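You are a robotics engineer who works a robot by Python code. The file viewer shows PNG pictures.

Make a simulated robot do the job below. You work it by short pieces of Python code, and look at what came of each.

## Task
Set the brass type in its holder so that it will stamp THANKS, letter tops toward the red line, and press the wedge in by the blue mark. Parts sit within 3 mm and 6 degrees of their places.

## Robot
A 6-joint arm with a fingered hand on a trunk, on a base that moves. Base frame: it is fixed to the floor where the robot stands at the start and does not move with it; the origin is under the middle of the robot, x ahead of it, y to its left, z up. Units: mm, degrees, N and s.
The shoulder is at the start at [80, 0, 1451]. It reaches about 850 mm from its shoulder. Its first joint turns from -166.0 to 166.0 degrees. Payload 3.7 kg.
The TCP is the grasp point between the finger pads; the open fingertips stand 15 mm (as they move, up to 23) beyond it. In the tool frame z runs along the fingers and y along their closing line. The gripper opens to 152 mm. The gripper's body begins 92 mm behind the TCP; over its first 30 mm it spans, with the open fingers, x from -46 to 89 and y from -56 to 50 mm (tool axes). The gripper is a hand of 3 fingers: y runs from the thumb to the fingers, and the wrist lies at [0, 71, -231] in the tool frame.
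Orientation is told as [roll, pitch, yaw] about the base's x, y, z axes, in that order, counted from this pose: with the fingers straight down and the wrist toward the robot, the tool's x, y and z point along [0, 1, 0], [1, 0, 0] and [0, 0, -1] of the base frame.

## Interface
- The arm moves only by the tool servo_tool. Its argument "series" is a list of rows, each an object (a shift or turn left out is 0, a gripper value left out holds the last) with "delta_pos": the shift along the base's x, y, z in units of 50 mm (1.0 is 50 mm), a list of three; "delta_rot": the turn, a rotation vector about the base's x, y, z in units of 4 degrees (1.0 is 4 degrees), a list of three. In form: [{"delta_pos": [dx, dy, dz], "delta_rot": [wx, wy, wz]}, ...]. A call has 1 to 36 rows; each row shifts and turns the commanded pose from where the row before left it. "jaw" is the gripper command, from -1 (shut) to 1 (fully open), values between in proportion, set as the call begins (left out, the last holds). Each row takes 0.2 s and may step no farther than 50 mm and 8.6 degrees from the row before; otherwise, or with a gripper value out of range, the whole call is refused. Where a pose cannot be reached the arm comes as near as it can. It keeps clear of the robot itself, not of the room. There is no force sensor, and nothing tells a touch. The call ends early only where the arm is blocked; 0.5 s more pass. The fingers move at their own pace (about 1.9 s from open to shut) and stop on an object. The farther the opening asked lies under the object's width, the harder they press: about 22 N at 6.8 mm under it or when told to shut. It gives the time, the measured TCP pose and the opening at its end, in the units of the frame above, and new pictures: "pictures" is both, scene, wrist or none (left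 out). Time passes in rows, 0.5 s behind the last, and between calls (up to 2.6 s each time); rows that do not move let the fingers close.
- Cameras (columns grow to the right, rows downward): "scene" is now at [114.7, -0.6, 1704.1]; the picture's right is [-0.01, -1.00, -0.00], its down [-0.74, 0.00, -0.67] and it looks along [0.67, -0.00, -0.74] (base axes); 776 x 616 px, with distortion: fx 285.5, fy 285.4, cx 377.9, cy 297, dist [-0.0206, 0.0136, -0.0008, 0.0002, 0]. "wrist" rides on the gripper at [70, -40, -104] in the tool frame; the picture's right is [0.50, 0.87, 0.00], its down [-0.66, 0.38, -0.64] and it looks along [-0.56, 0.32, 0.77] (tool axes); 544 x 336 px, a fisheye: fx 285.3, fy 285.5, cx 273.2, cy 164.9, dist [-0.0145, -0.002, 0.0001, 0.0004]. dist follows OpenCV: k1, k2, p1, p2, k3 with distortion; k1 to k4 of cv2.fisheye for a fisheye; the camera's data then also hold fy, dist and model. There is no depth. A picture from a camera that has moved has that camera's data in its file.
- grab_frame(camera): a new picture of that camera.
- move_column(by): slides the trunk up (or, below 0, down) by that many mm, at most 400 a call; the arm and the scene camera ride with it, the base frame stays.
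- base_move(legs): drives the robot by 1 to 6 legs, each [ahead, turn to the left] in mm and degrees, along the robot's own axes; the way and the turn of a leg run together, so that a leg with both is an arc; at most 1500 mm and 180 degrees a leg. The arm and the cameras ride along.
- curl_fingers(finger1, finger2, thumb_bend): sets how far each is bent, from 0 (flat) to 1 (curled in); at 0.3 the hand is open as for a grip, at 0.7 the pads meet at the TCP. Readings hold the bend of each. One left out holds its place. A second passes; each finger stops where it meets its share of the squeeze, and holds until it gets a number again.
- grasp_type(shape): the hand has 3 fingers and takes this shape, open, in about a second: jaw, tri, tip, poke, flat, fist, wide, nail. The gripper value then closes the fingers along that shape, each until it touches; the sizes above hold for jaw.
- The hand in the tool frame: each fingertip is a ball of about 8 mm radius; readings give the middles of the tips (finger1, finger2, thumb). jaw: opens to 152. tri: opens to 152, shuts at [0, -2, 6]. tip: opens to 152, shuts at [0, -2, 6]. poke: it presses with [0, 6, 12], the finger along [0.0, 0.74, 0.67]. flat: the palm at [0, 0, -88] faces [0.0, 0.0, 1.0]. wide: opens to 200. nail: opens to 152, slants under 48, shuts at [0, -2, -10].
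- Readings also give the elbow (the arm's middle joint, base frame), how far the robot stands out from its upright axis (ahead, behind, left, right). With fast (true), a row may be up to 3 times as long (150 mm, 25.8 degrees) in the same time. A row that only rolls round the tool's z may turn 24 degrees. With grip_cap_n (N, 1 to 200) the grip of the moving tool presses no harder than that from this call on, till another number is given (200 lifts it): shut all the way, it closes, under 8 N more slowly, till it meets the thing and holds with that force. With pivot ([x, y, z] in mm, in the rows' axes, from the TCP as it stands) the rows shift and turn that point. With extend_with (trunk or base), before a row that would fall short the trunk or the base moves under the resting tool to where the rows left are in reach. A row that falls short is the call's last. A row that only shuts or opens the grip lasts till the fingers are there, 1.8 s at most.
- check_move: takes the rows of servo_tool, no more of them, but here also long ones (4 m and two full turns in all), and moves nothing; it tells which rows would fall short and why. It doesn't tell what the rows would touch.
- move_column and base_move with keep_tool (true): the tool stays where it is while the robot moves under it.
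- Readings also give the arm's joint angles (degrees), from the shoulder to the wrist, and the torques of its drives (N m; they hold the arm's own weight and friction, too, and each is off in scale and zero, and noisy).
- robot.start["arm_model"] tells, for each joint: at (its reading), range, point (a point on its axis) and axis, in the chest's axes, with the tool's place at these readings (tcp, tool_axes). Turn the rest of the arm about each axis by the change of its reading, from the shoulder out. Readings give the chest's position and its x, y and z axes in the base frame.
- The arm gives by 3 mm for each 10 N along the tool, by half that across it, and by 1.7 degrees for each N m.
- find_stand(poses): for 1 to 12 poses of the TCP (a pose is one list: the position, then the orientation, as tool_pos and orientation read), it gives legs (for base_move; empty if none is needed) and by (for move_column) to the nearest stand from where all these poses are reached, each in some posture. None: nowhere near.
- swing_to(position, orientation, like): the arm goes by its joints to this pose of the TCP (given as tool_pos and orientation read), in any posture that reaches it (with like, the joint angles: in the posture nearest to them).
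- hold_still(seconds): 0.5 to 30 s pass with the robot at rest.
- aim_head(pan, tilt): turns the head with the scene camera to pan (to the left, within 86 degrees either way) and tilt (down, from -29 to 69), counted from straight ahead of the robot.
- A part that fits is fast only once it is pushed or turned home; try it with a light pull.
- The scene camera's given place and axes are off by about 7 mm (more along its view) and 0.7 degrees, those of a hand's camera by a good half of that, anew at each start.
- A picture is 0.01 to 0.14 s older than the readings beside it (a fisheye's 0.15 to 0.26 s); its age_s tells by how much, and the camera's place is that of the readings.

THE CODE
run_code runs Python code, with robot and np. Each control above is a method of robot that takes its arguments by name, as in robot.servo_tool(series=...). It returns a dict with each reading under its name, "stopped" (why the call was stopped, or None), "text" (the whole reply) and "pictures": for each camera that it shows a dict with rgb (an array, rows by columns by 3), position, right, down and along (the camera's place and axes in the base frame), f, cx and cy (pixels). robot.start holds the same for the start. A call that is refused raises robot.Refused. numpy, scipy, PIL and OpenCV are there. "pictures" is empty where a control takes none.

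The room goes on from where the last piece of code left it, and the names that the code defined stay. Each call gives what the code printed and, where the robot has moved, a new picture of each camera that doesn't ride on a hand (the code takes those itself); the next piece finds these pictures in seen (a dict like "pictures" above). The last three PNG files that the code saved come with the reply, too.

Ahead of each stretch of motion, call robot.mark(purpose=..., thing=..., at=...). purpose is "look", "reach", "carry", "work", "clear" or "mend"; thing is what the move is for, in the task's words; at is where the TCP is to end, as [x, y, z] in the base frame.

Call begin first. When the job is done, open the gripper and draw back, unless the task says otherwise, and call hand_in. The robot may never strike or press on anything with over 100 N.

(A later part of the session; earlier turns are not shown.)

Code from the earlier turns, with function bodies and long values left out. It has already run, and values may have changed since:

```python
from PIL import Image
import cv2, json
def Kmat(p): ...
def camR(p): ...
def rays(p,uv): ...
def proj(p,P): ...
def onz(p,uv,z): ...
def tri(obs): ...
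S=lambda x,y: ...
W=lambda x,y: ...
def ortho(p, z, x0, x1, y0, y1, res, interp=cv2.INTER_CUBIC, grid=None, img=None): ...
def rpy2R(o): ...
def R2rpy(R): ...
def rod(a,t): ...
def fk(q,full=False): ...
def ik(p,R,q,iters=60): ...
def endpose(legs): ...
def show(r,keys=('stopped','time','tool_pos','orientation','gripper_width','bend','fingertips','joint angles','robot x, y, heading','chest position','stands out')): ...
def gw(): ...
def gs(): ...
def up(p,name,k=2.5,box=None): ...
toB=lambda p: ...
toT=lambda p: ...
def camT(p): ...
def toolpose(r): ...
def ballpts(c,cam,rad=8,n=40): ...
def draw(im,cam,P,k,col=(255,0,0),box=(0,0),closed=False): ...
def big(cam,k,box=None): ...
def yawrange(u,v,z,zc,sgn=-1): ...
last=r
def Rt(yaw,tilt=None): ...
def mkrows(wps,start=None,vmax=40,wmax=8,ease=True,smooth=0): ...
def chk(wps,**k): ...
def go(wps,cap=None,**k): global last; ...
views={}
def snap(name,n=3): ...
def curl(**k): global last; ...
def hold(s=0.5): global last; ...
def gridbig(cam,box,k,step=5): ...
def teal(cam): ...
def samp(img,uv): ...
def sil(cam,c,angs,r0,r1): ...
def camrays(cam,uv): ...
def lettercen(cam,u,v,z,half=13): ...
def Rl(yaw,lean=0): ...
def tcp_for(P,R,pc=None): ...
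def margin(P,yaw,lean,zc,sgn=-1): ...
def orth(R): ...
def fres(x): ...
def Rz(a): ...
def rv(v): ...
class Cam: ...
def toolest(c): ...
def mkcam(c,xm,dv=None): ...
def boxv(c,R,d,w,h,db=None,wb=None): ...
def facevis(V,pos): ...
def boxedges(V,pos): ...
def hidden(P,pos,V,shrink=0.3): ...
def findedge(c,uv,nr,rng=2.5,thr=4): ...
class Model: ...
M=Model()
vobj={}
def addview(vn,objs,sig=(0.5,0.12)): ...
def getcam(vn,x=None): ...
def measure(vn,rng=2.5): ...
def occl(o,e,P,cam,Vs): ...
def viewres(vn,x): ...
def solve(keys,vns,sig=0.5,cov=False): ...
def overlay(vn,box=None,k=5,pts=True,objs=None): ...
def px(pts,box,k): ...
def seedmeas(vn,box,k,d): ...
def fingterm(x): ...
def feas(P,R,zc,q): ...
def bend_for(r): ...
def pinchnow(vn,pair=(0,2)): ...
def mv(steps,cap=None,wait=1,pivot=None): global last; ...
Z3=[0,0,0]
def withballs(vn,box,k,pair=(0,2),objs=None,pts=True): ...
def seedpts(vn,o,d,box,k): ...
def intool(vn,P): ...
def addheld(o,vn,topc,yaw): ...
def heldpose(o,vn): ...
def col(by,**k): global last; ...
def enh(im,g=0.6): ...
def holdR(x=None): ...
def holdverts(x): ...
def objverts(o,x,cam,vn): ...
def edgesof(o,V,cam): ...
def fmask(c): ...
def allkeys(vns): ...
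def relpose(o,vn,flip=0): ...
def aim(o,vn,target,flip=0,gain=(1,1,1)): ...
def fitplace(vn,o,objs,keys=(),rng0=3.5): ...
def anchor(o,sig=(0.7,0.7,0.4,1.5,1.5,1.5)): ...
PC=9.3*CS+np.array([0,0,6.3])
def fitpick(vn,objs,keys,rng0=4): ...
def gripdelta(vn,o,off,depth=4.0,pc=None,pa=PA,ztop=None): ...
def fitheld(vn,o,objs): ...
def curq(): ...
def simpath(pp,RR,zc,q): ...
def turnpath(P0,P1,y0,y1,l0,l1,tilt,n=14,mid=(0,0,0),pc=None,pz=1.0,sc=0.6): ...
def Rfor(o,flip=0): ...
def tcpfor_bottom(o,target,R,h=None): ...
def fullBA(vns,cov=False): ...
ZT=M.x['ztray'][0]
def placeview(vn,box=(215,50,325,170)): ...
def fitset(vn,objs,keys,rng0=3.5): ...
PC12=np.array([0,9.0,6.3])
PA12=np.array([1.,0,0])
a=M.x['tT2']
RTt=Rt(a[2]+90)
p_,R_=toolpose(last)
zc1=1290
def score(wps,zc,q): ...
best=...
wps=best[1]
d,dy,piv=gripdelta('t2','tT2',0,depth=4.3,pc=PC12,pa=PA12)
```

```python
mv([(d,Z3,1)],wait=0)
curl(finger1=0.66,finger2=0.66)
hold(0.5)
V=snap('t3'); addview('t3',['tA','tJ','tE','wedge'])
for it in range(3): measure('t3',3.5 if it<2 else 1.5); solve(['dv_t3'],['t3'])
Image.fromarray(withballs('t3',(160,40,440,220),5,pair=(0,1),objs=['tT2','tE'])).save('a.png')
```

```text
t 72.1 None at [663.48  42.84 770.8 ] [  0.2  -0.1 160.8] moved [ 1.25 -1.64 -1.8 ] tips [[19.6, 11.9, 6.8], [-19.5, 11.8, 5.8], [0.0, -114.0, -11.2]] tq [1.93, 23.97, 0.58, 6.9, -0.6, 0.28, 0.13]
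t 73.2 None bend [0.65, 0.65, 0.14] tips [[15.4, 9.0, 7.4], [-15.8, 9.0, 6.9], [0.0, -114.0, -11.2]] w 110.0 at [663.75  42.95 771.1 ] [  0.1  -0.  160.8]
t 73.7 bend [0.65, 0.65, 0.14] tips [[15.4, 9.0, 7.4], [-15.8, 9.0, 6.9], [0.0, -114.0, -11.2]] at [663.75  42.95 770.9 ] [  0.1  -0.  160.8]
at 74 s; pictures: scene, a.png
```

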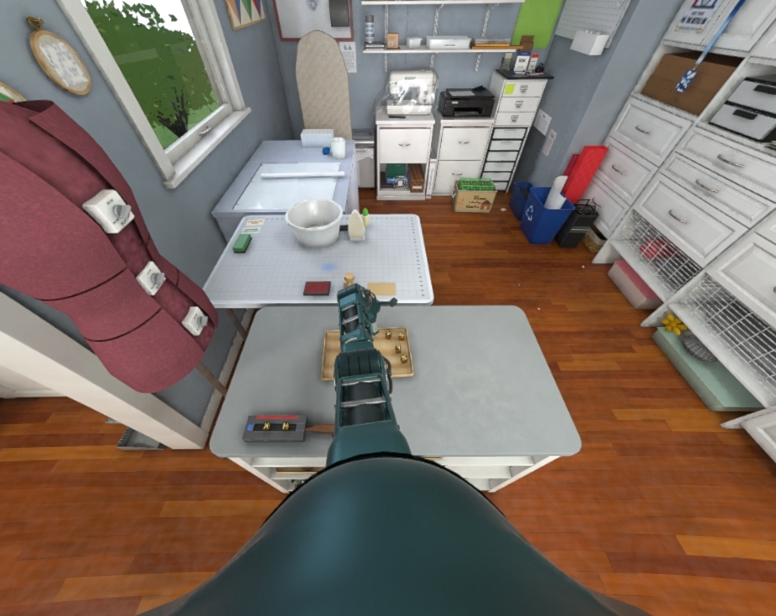

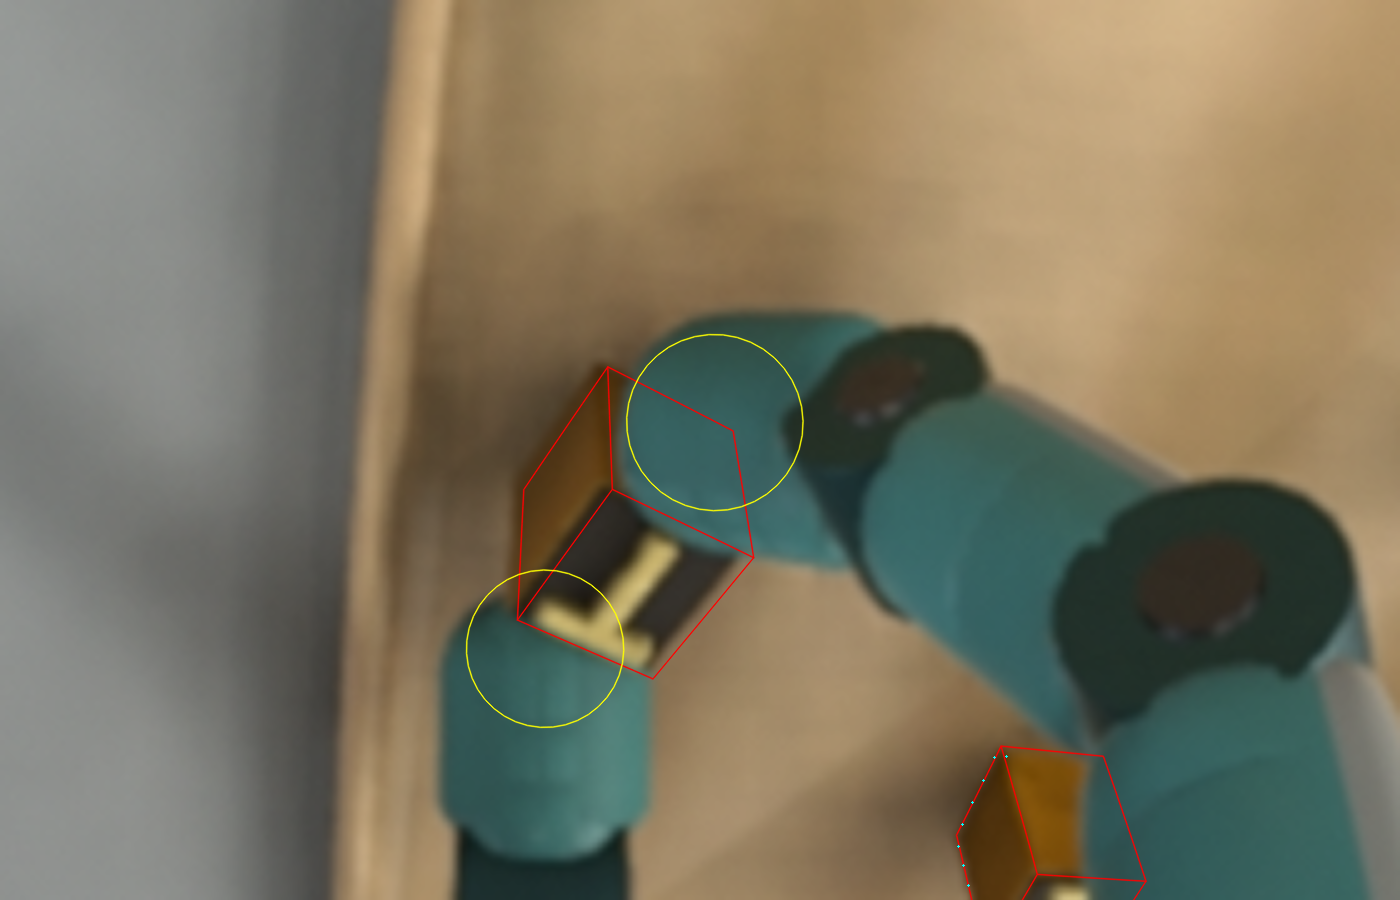

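```python
a=M.x['tT2']; cam=getcam('t3'); addheld('gT','t3',np.array([a[0],a[1],ZT])-cam.tR@[0,0.8,0],a[2]); print(M.x['gT'])
M.prior['gT']=(M.x['gT'].copy(),np.array([0.7,1.5,0.3,4,4,4]))
vobj['t3'].append('gT')
for it in range(3): measure('t3',2.5 if it<1 else 1.5); solve(['gT'],['t3'],cov=it==2)
robot.mark(purpose='carry',thing='type T',at=toB([357,217,785]).tolist())
mv([([0,0,8],Z3,1),([0,0,24],Z3,2)],wait=3)
anchor('gT',(0.6,1,0.3,3,3,3))
fitheld('t4','gT',['tJ','tE','wedge'])
Image.fromarray(np.hstack([overlay('t3',(245,95,335,195),8,objs=['gT']),overlay('t4',(245,95,335,195),8,objs=['gT'])])).save('a.png')
```

```text
[-0.57  9.17  0.99  0.    0.    0.  ]
gT [-0.52  8.94  1.03  0.86  0.24  0.19] +- [0.24 0.13 0.27 0.35 0.79 0.58]
rms {'t3': 0.38}
t 75.0 None at [662.87  43.23 802.7 ] [  0.1  -0.  160.8] moved [-0.88  0.28 31.8 ] tips [[15.4, 9.0, 7.4], [-15.8, 9.0, 6.9], [0.0, -114.0, -11.2]] tq [1.59, 24.02, 0.55, 7.01, -0.54, 0.38, 0.13]
gT [-0.54  8.85  1.09  0.52 -0.12  0.05] +- [0.24 0.12 0.27 0.34 0.81 0.48]
rms {'t4': 0.31}
[654.66  45.79 800.69] [-0.49 -0.07 70.96]
at 75 s; pictures: scene, a.png
```

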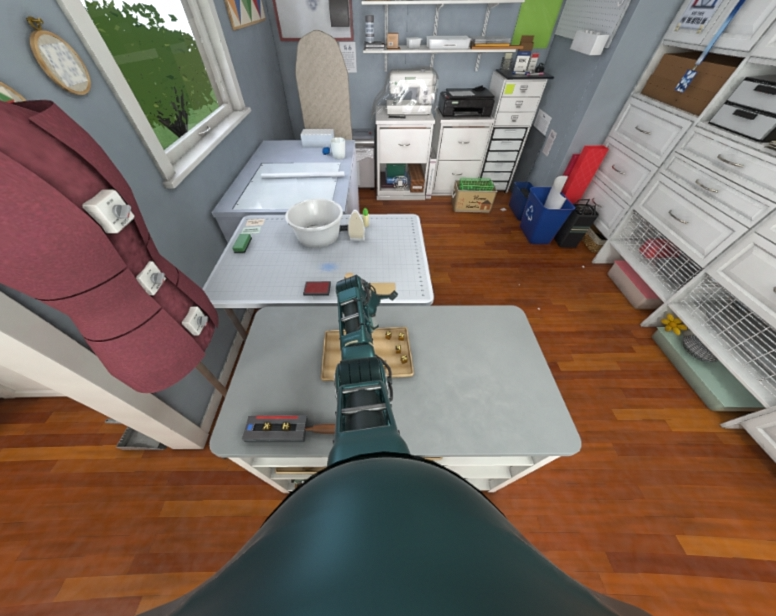

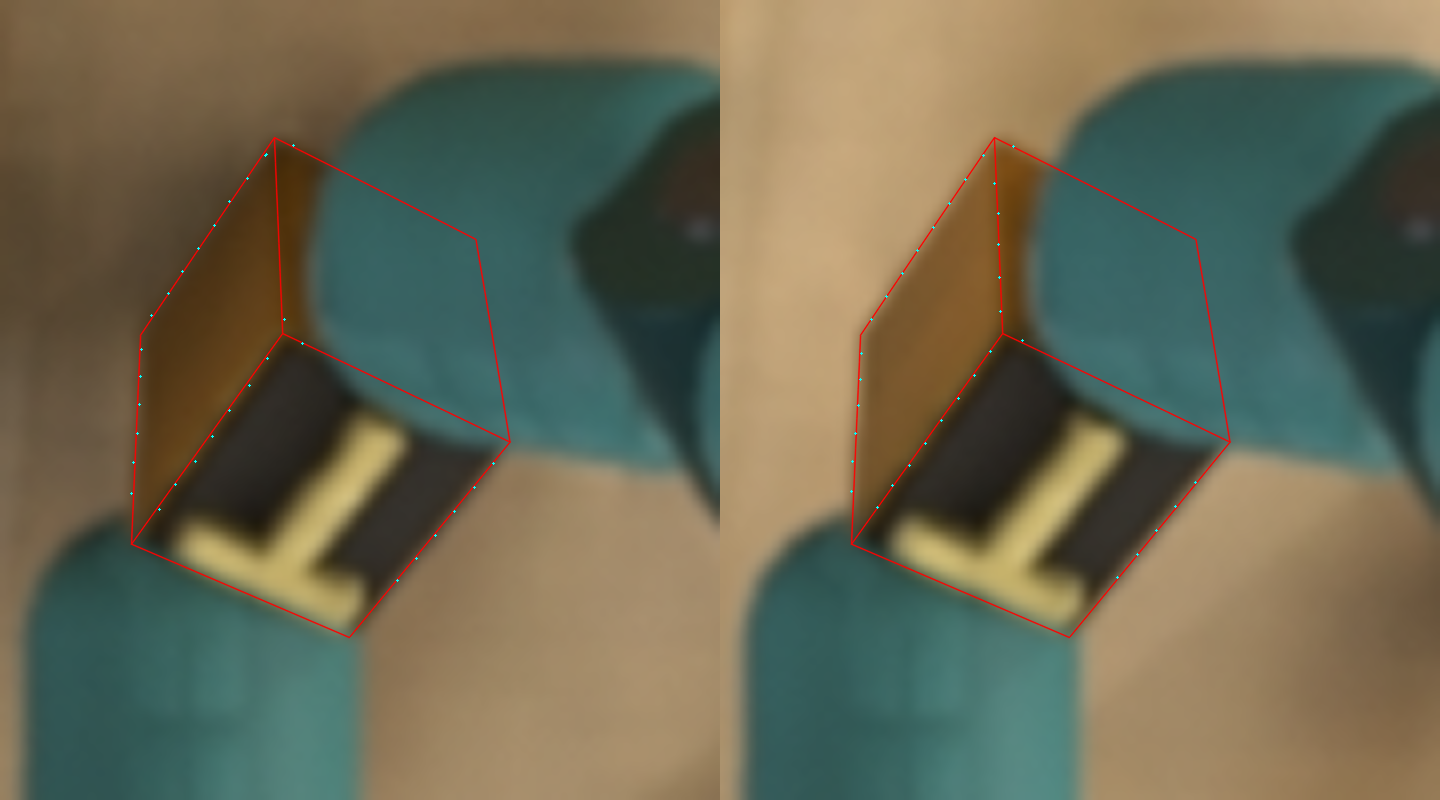

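```python
Re=Rfor('gT'); pe=tcpfor_bottom('gT',[0,8.0,15],Re); print(R2rpy(Re),pe)
ZC=1425
for z in (pe[2]-25,pe[2],pe[2]+8,pe[2]+15): print(z,feas([pe[0],pe[1],z],Re,ZC,[-40,25,60,-25,-100,-60]))
p_,R_=toolpose(last); up_=ZC-1290
wps=[([500,150,850],Rt(128)),([400,205,822],Rt(100)),(pe+[6,-2,7],Re,25),(pe,Re,12)]
rows,pp,RR=mkrows(wps,start=(p_+[0,0,up_],R_)); Q=simpath(pp,RR,ZC,curq()); print(Q.round())
```

```text
[ 0.27 -0.44 89.56] [356.78 216.66 806.92]
781.9235616714933 [ -45.71   21.46   52.22  -26.77 -103.1   -43.15]
806.9235616714933 [ -45.71   19.34   61.44  -27.71 -109.4   -46.53]
814.9235616714933 [ -45.71   18.86   64.    -28.07 -111.24  -47.57]
821.9235616714933 [ -45.71   18.5    66.12  -28.41 -112.8   -48.47]
[[  -7.   43.   48.  -20.  -56. -147.    0.]
 [  -9.   40.   52.  -23.  -58. -143.    0.]
 [ -12.   35.   58.  -28.  -63. -134.    0.]
 [ -16.   31.   61.  -32.  -68. -125.    0.]
 [ -20.   28.   64.  -35.  -72. -116.    0.]
 [ -24.   26.   65.  -38.  -77. -107.    0.]
 [ -28.   24.   64.  -40.  -81.  -98.    0.]
 [ -31.   23.   64.  -40.  -87.  -89.    0.]
 [ -35.   22.   64.  -39.  -93.  -79.    0.]
 [ -38.   22.   63.  -37.  -99.  -70.    0.]
 [ -42.   21.   61.  -34. -104.  -60.    0.]
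 [ -44.   20.   62.  -31. -108.  -53.    0.]
 [ -45.   19.   62.  -28. -110.  -47.    0.]
 [ -46.   19.   61.  -28. -109.  -47.    0.]]
at 75 s; pictures: none, as the robot has not moved
```

```python
col(up_); chk(wps); go(wps); hold(0.6)
anchor('gT',(0.3,0.5,0.2,1,1,1)); fitplace('t5','gT',['sH','sK'],rng0=5); print(relpose('gT','t5')[:2])
Image.fromarray(enh(overlay('t5',(130,0,480,260),4))).save('a.png')
```

```text
t 77.3 None at [662.68  43.69 936.8 ] chest [272.9, -93.4, 1423.8]
13 rows: every row is in reach
fingertips at the last pose, as now bent (base frame): [[675.0, -21.0, 801.0], [702.0, -33.0, 800.0], [639.0, -140.0, 818.0]]
t 80.5 at [357.03 218.41 808.7 ] [ 0.3 -0.3 89.6] err [0.25 1.75 1.78] [-0.14  0.04  0.05] q [-45.7, 19.4, 0.0, 61.7, -27.8, -109.8, -46.6]
t 81.1 bend [0.65, 0.65, 0.13] tips [[15.4, 9.0, 7.4], [-15.8, 9.0, 6.9], [0.0, -114.0, -11.2]] at [356.74 218.07 808.8 ] [ 0.3 -0.4 89.6]
t5 rms 0.45 dv [-0.06 -0.08 -0.66 -0.03  0.05 -0.03] held [-0.45  9.24  1.12  1.3   0.11  0.55]
(array([ 0.25,  7.74, 15.23]), array([ 0.89, -0.38,  0.47]))
at 81 s; pictures: scene, a.png
```

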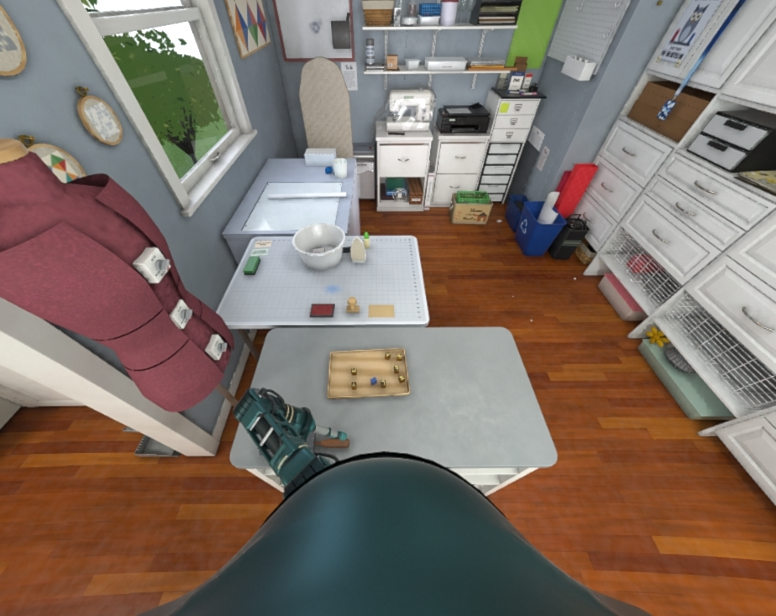

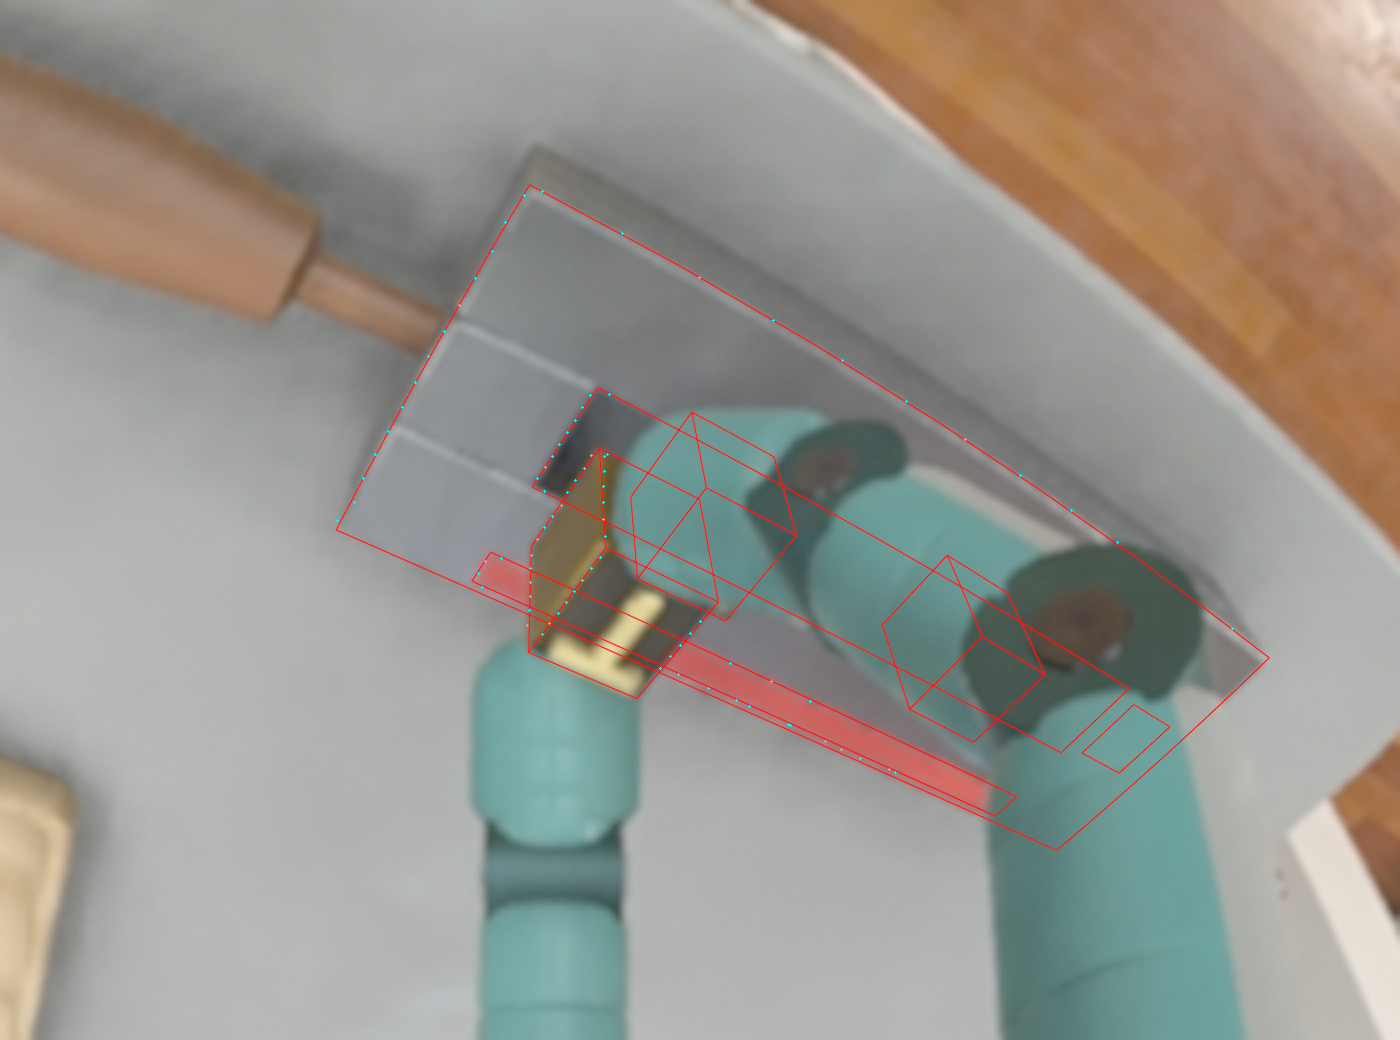

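```python
def lettershift(a,b,o):
    cam=getcam(a); V=objverts(o,M.x,cam,a); out=[]
    for vn in (a,b):
        f=views[vn]['rgb'].astype(float); m=np.zeros(f.shape[:2],np.uint8); cv2.fillConvexPoly(m,cam.proj(V[:4].mean(0)+(V[:4]-V[:4].mean(0))*0.9+[0,0,1]).round().astype(np.int32),1)
        g=np.clip(f[...,0]-f[...,2]*0.3,0,None)*m; g=np.clip(g/g.max()-0.6,0,0.15); yy,xx=np.mgrid[:336,:544]; out.append([(g*xx).sum()/g.sum(),(g*yy).sum()/g.sum()])
    return np.diff(out,axis=0)[0]
print('shift px',lettershift('t4','t5','gT'))
M.x['gT'][:]=[-0.52,8.98,1.08,0.75,0,0.2]; anchor('gT',(0.15,0.15,0.1,0.3,0.4,0.3))
print(relpose('gT','t5')[:2])
d,w,piv=aim('gT','t5',[0,7.6,2.6],gain=(0.7,0.7,0.7)); print(d,w)
mv([([d[0],d[1],-1.5],w,1),([0,0,d[2]+1.5],Z3,3)],pivot=piv,wait=3)
fitplace('t6','gT',['sH','sK']); print(relpose('gT','t6')[:2],lettershift('t4','t6','gT')); placeview('t6',(230,70,340,200))
```

```text
shift px [-0.43 -0.52]
(array([ 0.36,  7.69, 15.27]), array([ 0.34, -0.27,  0.12]))
[ -0.36  -0.08 -12.67] [ 0.24 -0.19  0.09]
t 82.7 None at [356.27 216.13 794.8 ] [ 0.3 -0.4 89.6] moved [ -0.47  -1.94 -14.  ] tips [[15.4, 9.0, 7.4], [-15.8, 9.0, 6.9], [0.0, -114.0, -11.2]] tq [1.55, 14.97, 0.58, 5.83, -0.71, -0.61, 0.09]
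t6 rms 0.65 dv [-0.17 -0.42 -1.22 -0.1   0.08  0.05] held [-0.41  9.08  1.09  1.11  0.2   0.31]
(array([-0.46,  6.86,  1.61]), array([ 0.76, -0.44,  0.19])) [-0.58 -0.44]
at 83 s; pictures: scene, a.png
```

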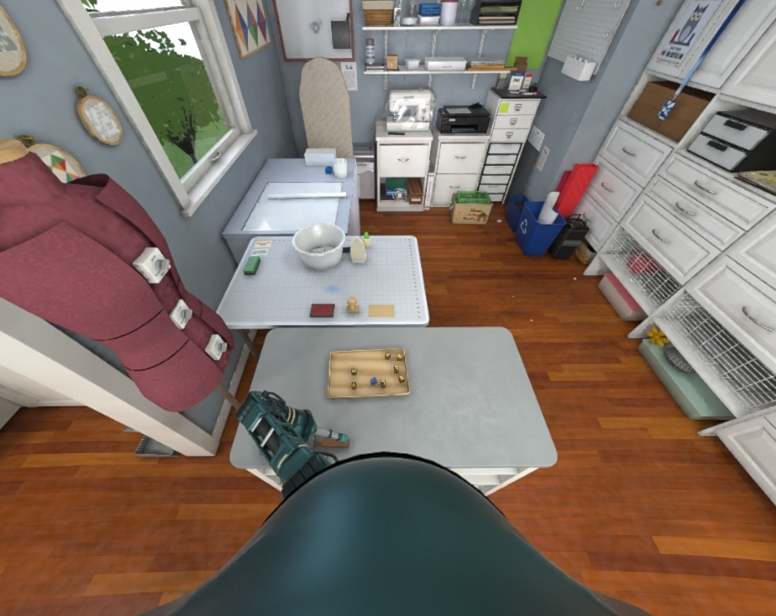

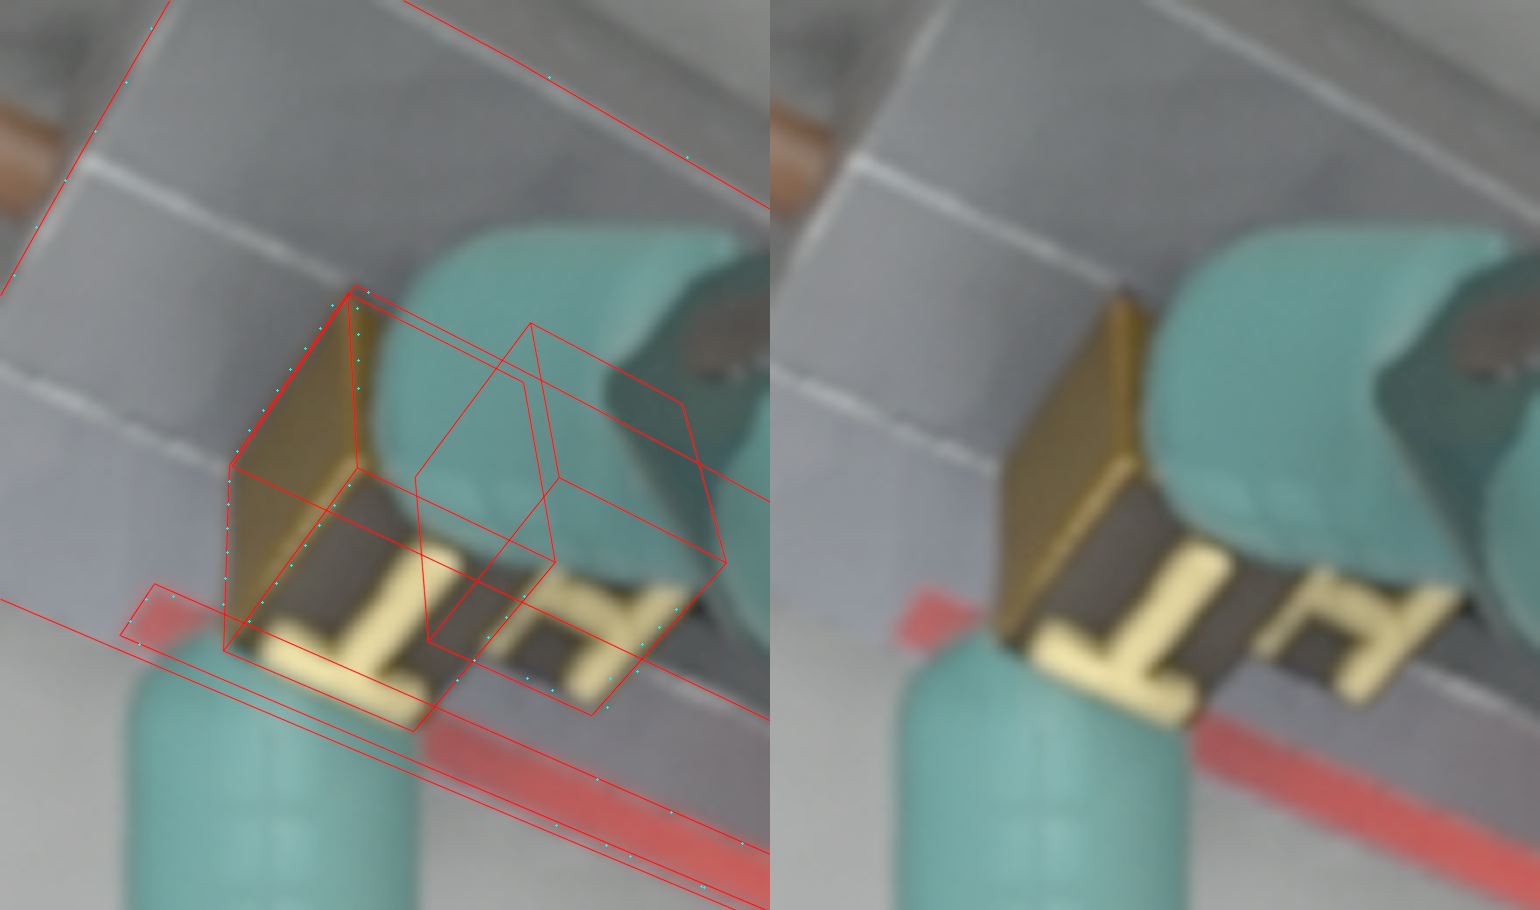

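```python
d,w,piv=aim('gT','t6',[0,9.3,1.7],gain=(0.7,0.7,0)); print(d,w)
mv([(d,w,2)],pivot=piv,wait=3)
M.x['gT'][:]=[-0.5,9.0,1.08,0.85,0.1,0.2]; anchor('gT',(0.15,0.15,0.1,0.3,0.4,0.3))
fitplace('t7','gT',['sH','sK']); print(relpose('gT','t7')[:2],lettershift('t6','t7','gT')); placeview('t7',(230,70,340,200))
```

```text
[0.47 2.44 0.09] [ 0.53 -0.31  0.  ]
t 83.8 None at [357.84 219.3  795.1 ] [-0.2 -0.9 89.6] moved [1.58 3.18 0.3 ] tips [[15.4, 9.0, 7.4], [-15.8, 9.0, 6.9], [0.0, -114.0, -11.2]] tq [1.56, 14.51, 0.67, 5.58, -0.65, -0.55, 0.13]
t7 rms 0.47 dv [ 0.03 -0.59 -0.58 -0.09  0.06  0.01] held [-0.48  9.14  1.05  1.22  0.16  0.34]
(array([1.28, 9.06, 1.83]), array([0.36, 0.05, 0.23])) [-0.21 -0.11]
at 84 s; pictures: scene, a.png
```

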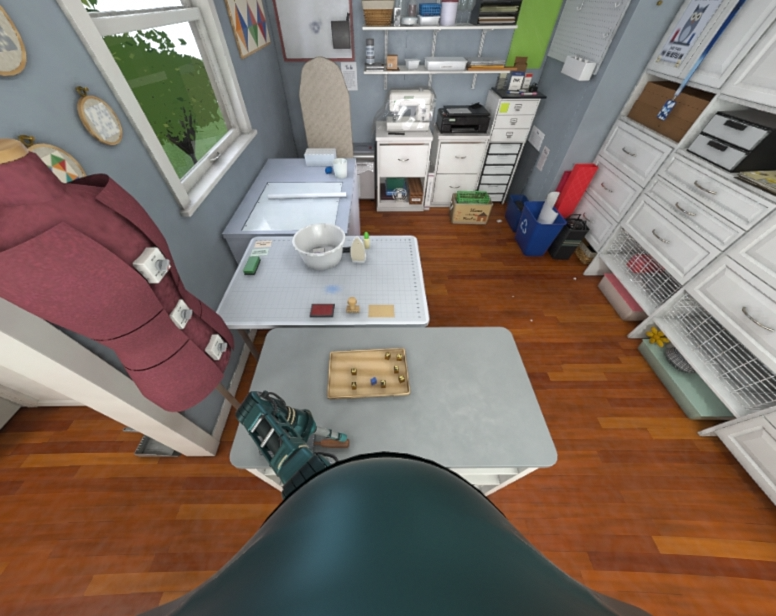

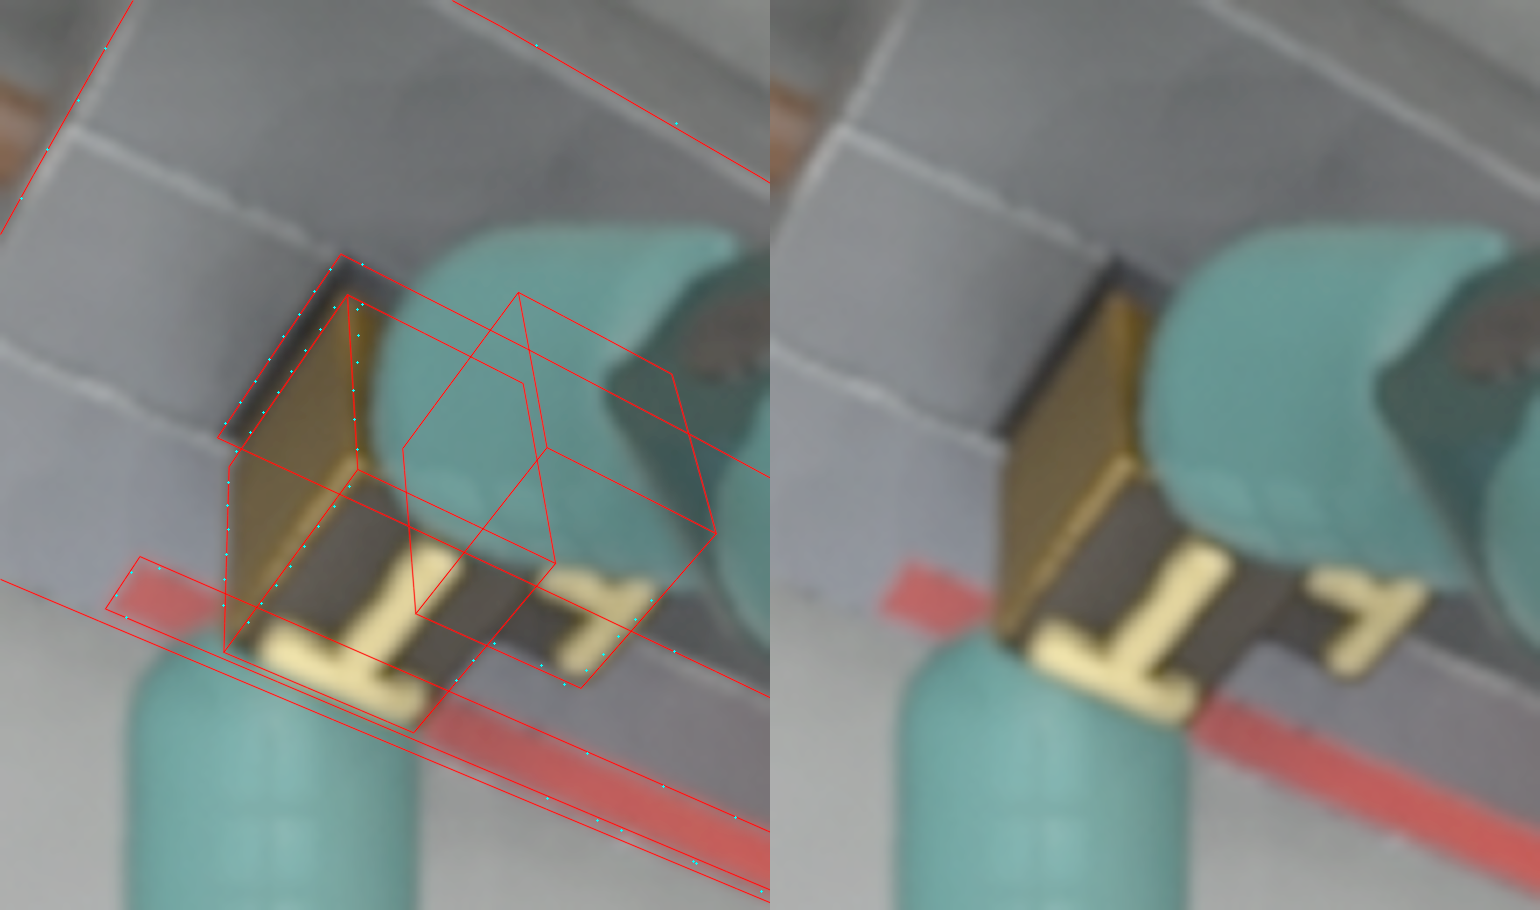

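```python
def qof(vn,zc):
    cam=getcam(vn); az=np.degrees(np.arctan2(cam.tp[1],cam.tp[0]-80)); rel=((R2rpy(cam.tR)[2]-az+180)%360)-180
    return ik(cam.tp-[0,0,zc],cam.tR,[-az,30,60,-30*np.sign(rel),-80,-rel],100)[0]
def jac(q,piv):
    pp,RR,P,A=fk(q,True); return np.r_[np.radians(1)*np.cross(A,pp+piv-P).T,A.T]
data=[('h1','h2',1155,[([-15,8,-20],[1,2,-3])],[([0.19,-3.3,-12],Z3),([0,0,-9.91],Z3)],None),
('p1','p2',1240,[([-52,43,-32],[0,0,3.5])],[([-12.49,-1.7,-15.4],[-0.52,1.69,-0.46]),([0,0,-10.3],Z3)],'gH'),
('p2','p3',1240,None,[([0.21,0.34,-2],[0,0.15,-0.59]),([0,0,-5.95],Z3)],'gH'),
('p3','p4',1240,None,[([-0.55,-0.18,-1],Z3),([0,0,-5.25],Z3)],'gH'),
('p4','p5',1240,None,[([0,0,10],Z3),([1,0,22],Z3)],'gH'),
('k1','k2',1240,[([25,-20,-26],Z3),([0,0,-7],Z3)],[([-0.67,-0.52,-10],[0,0,0.14]),([0,0,-10.06],Z3)],None),
('k2','k3',1240,None,[([0,0,32],Z3)],None),
('k4','k5',1400,[([-28,14,0],[0,0,-13]),([0,0,-10],Z3)],[([0.14,1.34,-5],[0.55,-1.22,1.23]),([0,0,-8.67],Z3)],'gK'),
('k5','k6',1400,None,[([-0.33,0.06,-0.7],[0,0,0.48]),([0,0,-4.35],Z3)],'gK'),
('k6','k7',1400,None,[([0,0,-5.8],Z3),([0,0,32],Z3)],'gK'),
('t1','t2',1290,[([30,-20,12],[0,0,13])],[([-1.53,1.85,-11],[0,0,-0.33]),([0,0,-13],Z3)],None),
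('t2','t3',1290,None,[([0.37,-0.56,-0.95],Z3)],None),
('t3','t4',1290,None,[([0,0,32],Z3)],None),
('t5','t6',1425,[([-6,2,-7],Z3)],[([-0.36,-0.08,-1.5],[0.24,-0.19,0.09]),([0,0,-11.17],Z3)],'gT'),
('t6','t7',1425,None,[([0.47,2.44,0.09],[0.53,-0.31,0])],'gT')]
for vn,objs in (('k3',None),('p4',None)):
    for it in range(2): measure(vn,1.5); solve(['dv_'+vn],[vn])
X=[];Y=[];sg=np.zeros(6)
for a_,b_,zc,prev,steps,o in data:
    ca,cb=getcam(a_),getcam(b_); pt=PC if o is None else (relpose(o,a_)[2]-ca.tp)@ca.tR
    Jm=jac(qof(a_,zc),ca.tR@pt)
    def upd(sg,steps):
        sg=sg.copy()
        for d,w in steps:
            dq=np.linalg.solve(Jm,np.r_[d,w]); sg=np.where(np.abs(dq)>0.004,np.sign(dq),sg)
        return sg
    if prev: sg=upd(sg,prev)
    s1=upd(sg,steps); err=(cb.tp+cb.tR@pt)-(ca.tp+ca.tR@pt)-np.sum([s_[0] for s_ in steps],0)
    rd=(views[b_]['tool'][0]-cb.tp)-(views[a_]['tool'][0]-ca.tp)
    print(a_,b_,'err',err,'dsign',((s1-sg)/2).astype(int),'reading-fit change',rd)
    X.append(Jm[:3]*(s1-sg)/2); Y.append(err); sg=s1
X=np.vstack(X);Y=np.concatenate(Y); b=np.linalg.solve(X.T@X+np.eye(6)*2,X.T@Y); print(b,Y.std(),(Y-X@b).std())
```

```text
h1 h2 err [-0.77 -0.33 -0.04] dsign [1 0 0 1 1 0] reading-fit change [-1.26 -0.18  1.04]
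p1 p2 err [ 0.07 -0.33  0.63] dsign [0 0 0 1 0 0] reading-fit change [-0.28  0.19 -0.18]
p2 p3 err [0.7  0.18 0.69] dsign [1 0 0 0 0 0] reading-fit change [ 1.16  0.1  -0.06]
p3 p4 err [-0.78  0.37 -0.49] dsign [-1  0  0  0  0  0] reading-fit change [-1.06  0.61  0.95]
p4 p5 err [-0.18  1.19  0.28] dsign [ 1  1  1 -1 -1 -1] reading-fit change [ 0.09 -0.75  0.01]
k1 k2 err [ 0.14 -0.27  0.07] dsign [0 0 0 0 0 0] reading-fit change [ 0.89 -0.83  1.6 ]
k2 k3 err [-0.3   0.11 -0.65] dsign [ 0  1  1  1 -1 -1] reading-fit change [-1.36  0.71 -0.96]
k4 k5 err [ 0.38 -0.41 -0.84] dsign [0 0 0 0 0 0] reading-fit change [-2.26 -0.2   0.03]
k5 k6 err [-0.06 -0.3  -1.22] dsign [0 0 0 0 0 0] reading-fit change [ 1.23 -0.38 -0.13]
k6 k7 err [ 0.17 -0.26 -0.33] dsign [ 0 -1  1  1 -1  1] reading-fit change [-2.38  0.39  0.13]
t1 t2 err [-0.47  0.47  0.96] dsign [-1  0  0 -1  0  1] reading-fit change [-0.46 -0.32  0.55]
t2 t3 err [ 0.72 -0.88 -1.01] dsign [1 0 0 0 0 0] reading-fit change [ 0.43 -0.08  0.26]
t3 t4 err [-1.51  0.12  0.05] dsign [ 0 -1  1  1 -1 -1] reading-fit change [ 0.63  0.15 -0.24]
t5 t6 err [-0.28 -0.71 -0.99] dsign [0 1 0 0 0 0] reading-fit change [ 0.17 -1.18 -0.35]
t6 t7 err [ 1.21 -0.26  0.1 ] dsign [ 0 -1  1  0  0  0] reading-fit change [0.08 1.2  0.2 ]
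[ 0.04 -0.01 -0.05 -0.09  0.02 -0.29] 0.6083376239224322 0.5739325856451669
at 84 s; pictures: none, as the robot has not moved
```

```python
mv([([-0.8,0,-0.2],Z3,1)],wait=3)
def resetT():
    M.x['gT'][:]=[-0.5,9.05,1.08,0.95,0.1,0.2]; anchor('gT',(0.15,0.15,0.1,0.3,0.4,0.3))
resetT(); fitplace('t8','gT',['sH','sK']); print(relpose('gT','t8')[:2],lettershift('t7','t8','gT')); placeview('t8',(230,70,340,200))
```

```text
t 84.7 None at [356.57 218.98 794.7 ] [-0.2 -0.9 89.6] moved [-1.27 -0.33 -0.4 ] tips [[15.4, 9.0, 7.4], [-15.8, 9.0, 6.9], [0.0, -114.0, -11.2]] tq [1.82, 14.7, 0.56, 5.53, -0.68, -0.55, 0.11]
t8 rms 0.53 dv [ 0.2  -0.47 -0.34 -0.09  0.04  0.04] held [-0.44  9.13  1.08  1.31  0.24  0.34]
(array([-0.05,  8.99,  1.96]), array([0.42, 0.07, 0.22])) [0.05 0.01]
at 85 s; pictures: scene, a.png
```

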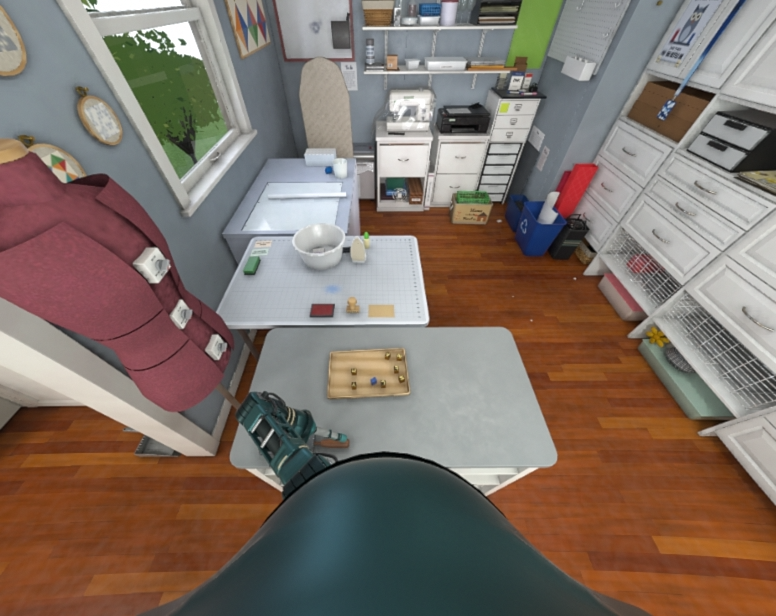

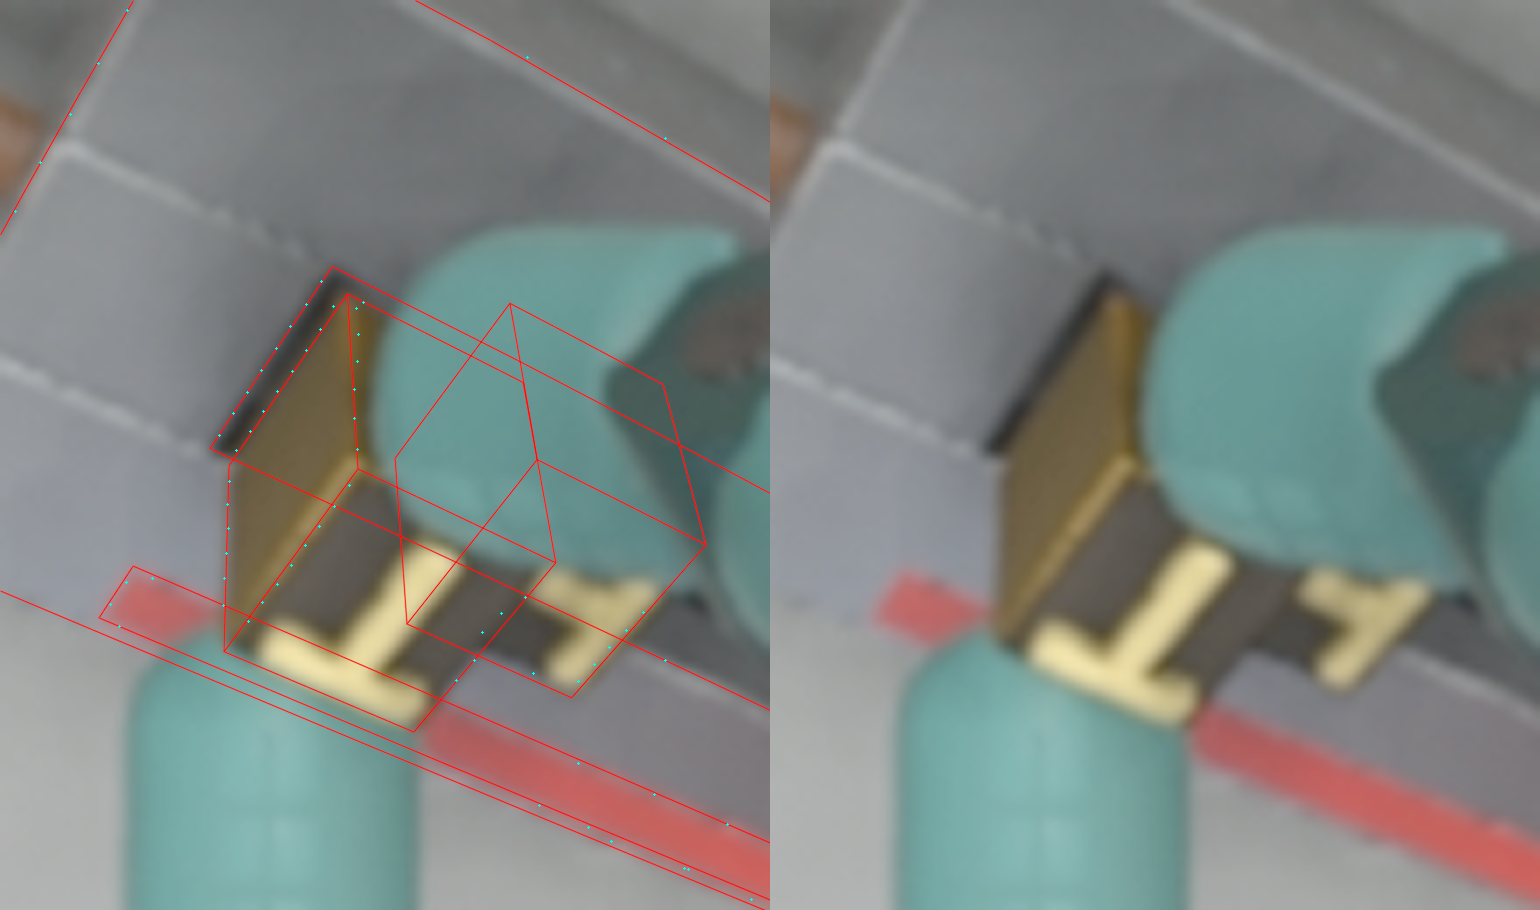

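```python
mv([([0,0,-5],Z3,3)],wait=3)
resetT(); fitplace('t9','gT',['sK']); print(relpose('gT','t9')[:2],lettershift('t8','t9','gT')); placeview('t9',(230,70,340,200))
```

```text
t 86.0 None at [356.37 217.91 790.  ] [-0.2 -0.9 89.6] moved [-0.2  -1.06 -4.7 ] tips [[15.4, 9.0, 7.4], [-15.8, 9.0, 6.9], [0.0, -114.0, -11.2]] tq [1.54, 14.97, 0.36, 5.48, -0.71, -0.57, 0.14]
t9 rms 0.64 dv [-0.32 -0.43 -0.89 -0.09  0.05  0.06] held [-0.54  9.14  1.06  1.16  0.05  0.37]
(array([ 0.21,  9.11, -3.05]), array([0.25, 0.24, 0.22])) [-0.1 -0. ]
at 86 s; pictures: scene, a.png
```

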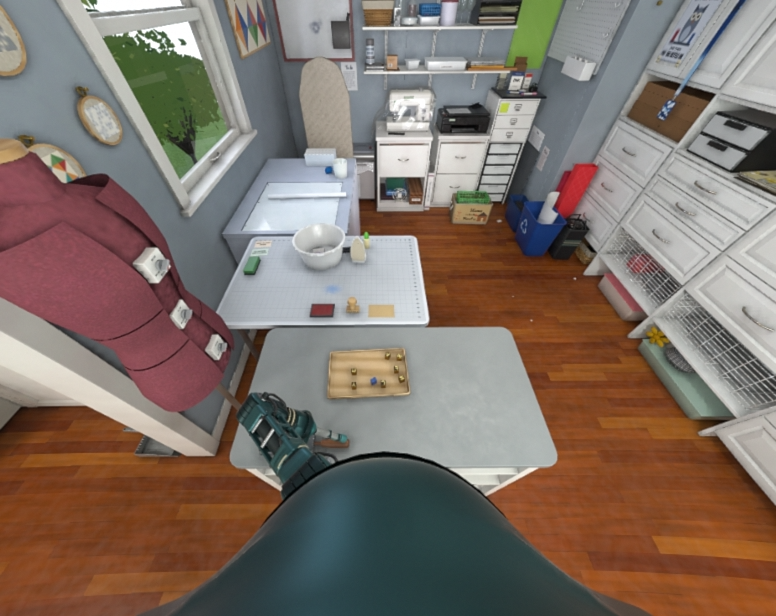

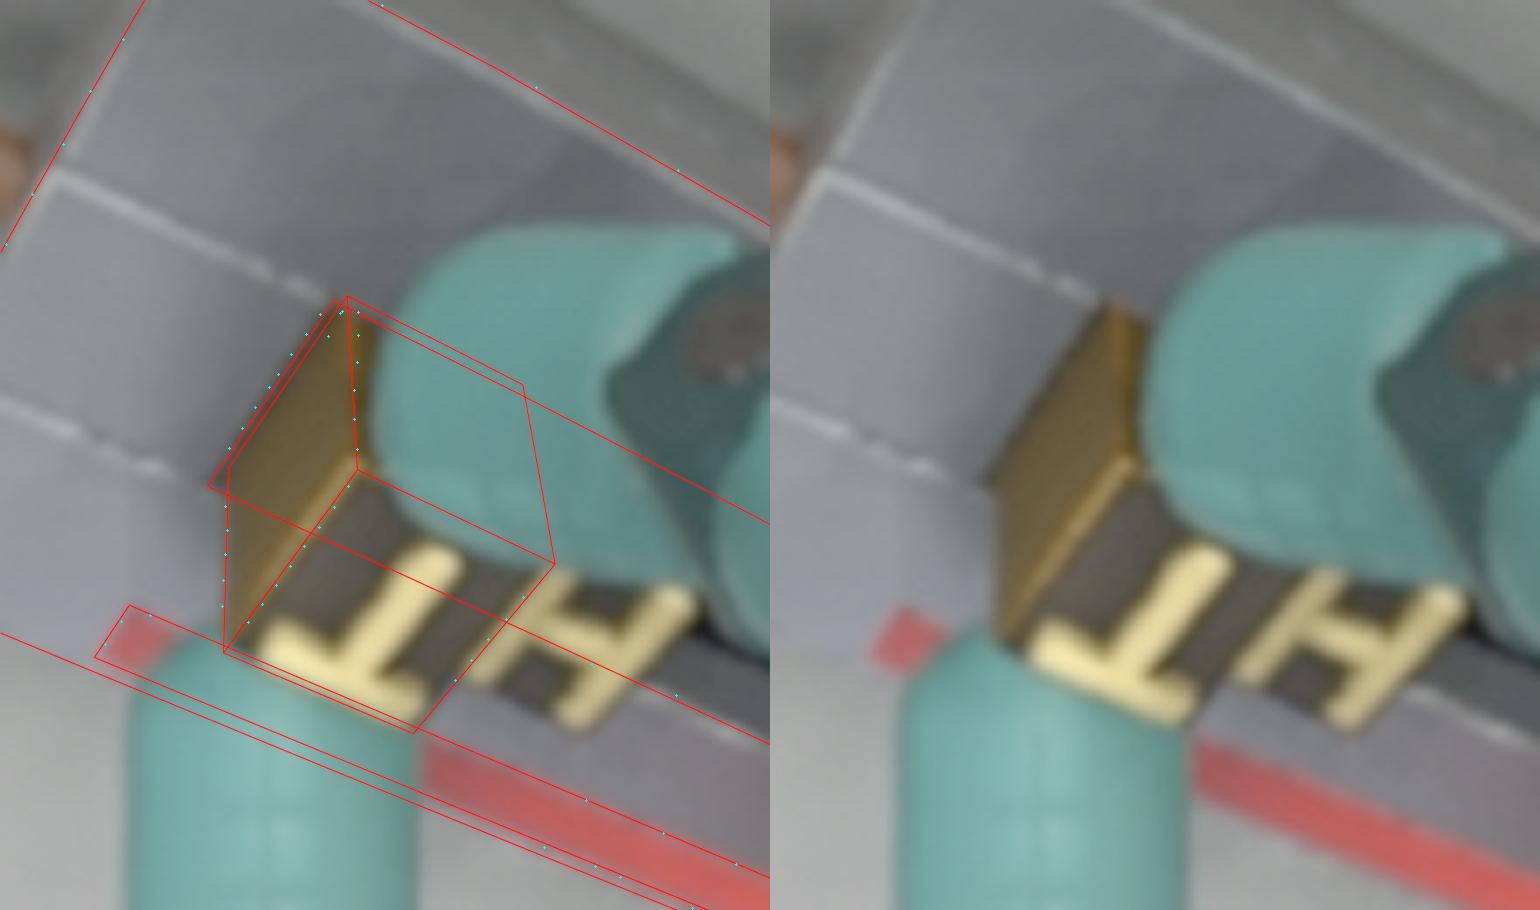

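```python
mv([([0,-0.3,-4.0],Z3,2)],wait=0)
robot.mark(purpose='clear',thing='type T',at=toB([358,218,816]).tolist())
curl(finger1=0.62,finger2=0.62)
mv([([0,0,10],Z3,1),([2,0,20],Z3,1)],wait=3)
M.add('sT',[0,8.6,0],[1,3,2])
fitset('t10',['sT','sH','sK'],['sT','sH']); placeview('t10',(230,50,340,190))
```

```text
t 86.7 None at [357.36 218.66 785.  ] [-0.2 -0.9 89.6] moved [ 0.98  0.75 -5.  ] tips [[15.4, 9.0, 7.4], [-15.8, 9.0, 6.9], [0.0, -114.0, -11.2]] tq [1.3, 15.27, 0.38, 5.48, -0.59, -0.6, 0.1]
t 87.7 None bend [0.61, 0.61, 0.13] tips [[21.5, 12.2, 6.6], [-21.3, 11.3, 7.1], [0.0, -114.0, -11.2]] w 114.3 at [357.32 218.75 785.3 ] [-0.2 -0.9 89.6]
t 88.8 None at [358.24 218.38 813.5 ] [-0.2 -0.9 89.6] moved [ 0.92 -0.37 28.2 ] tips [[21.5, 12.2, 6.6], [-21.3, 11.3, 7.1], [0.0, -114.0, -11.2]] tq [1.58, 14.98, 0.38, 5.34, -0.69, -0.51, 0.14]
dv_t10 [ 0.28 -0.42  0.2   0.01  0.03  0.03] +- [0.18 0.11 0.34 0.11 0.12 0.09]
sT [ 0.24 10.15 -0.71] +- [0.16 0.12 0.89]
sH [-1.07 26.29 -0.59] +- [0.23 3.   1.68]
rms {'t10': 0.54}
at 89 s; pictures: scene, a.png
```

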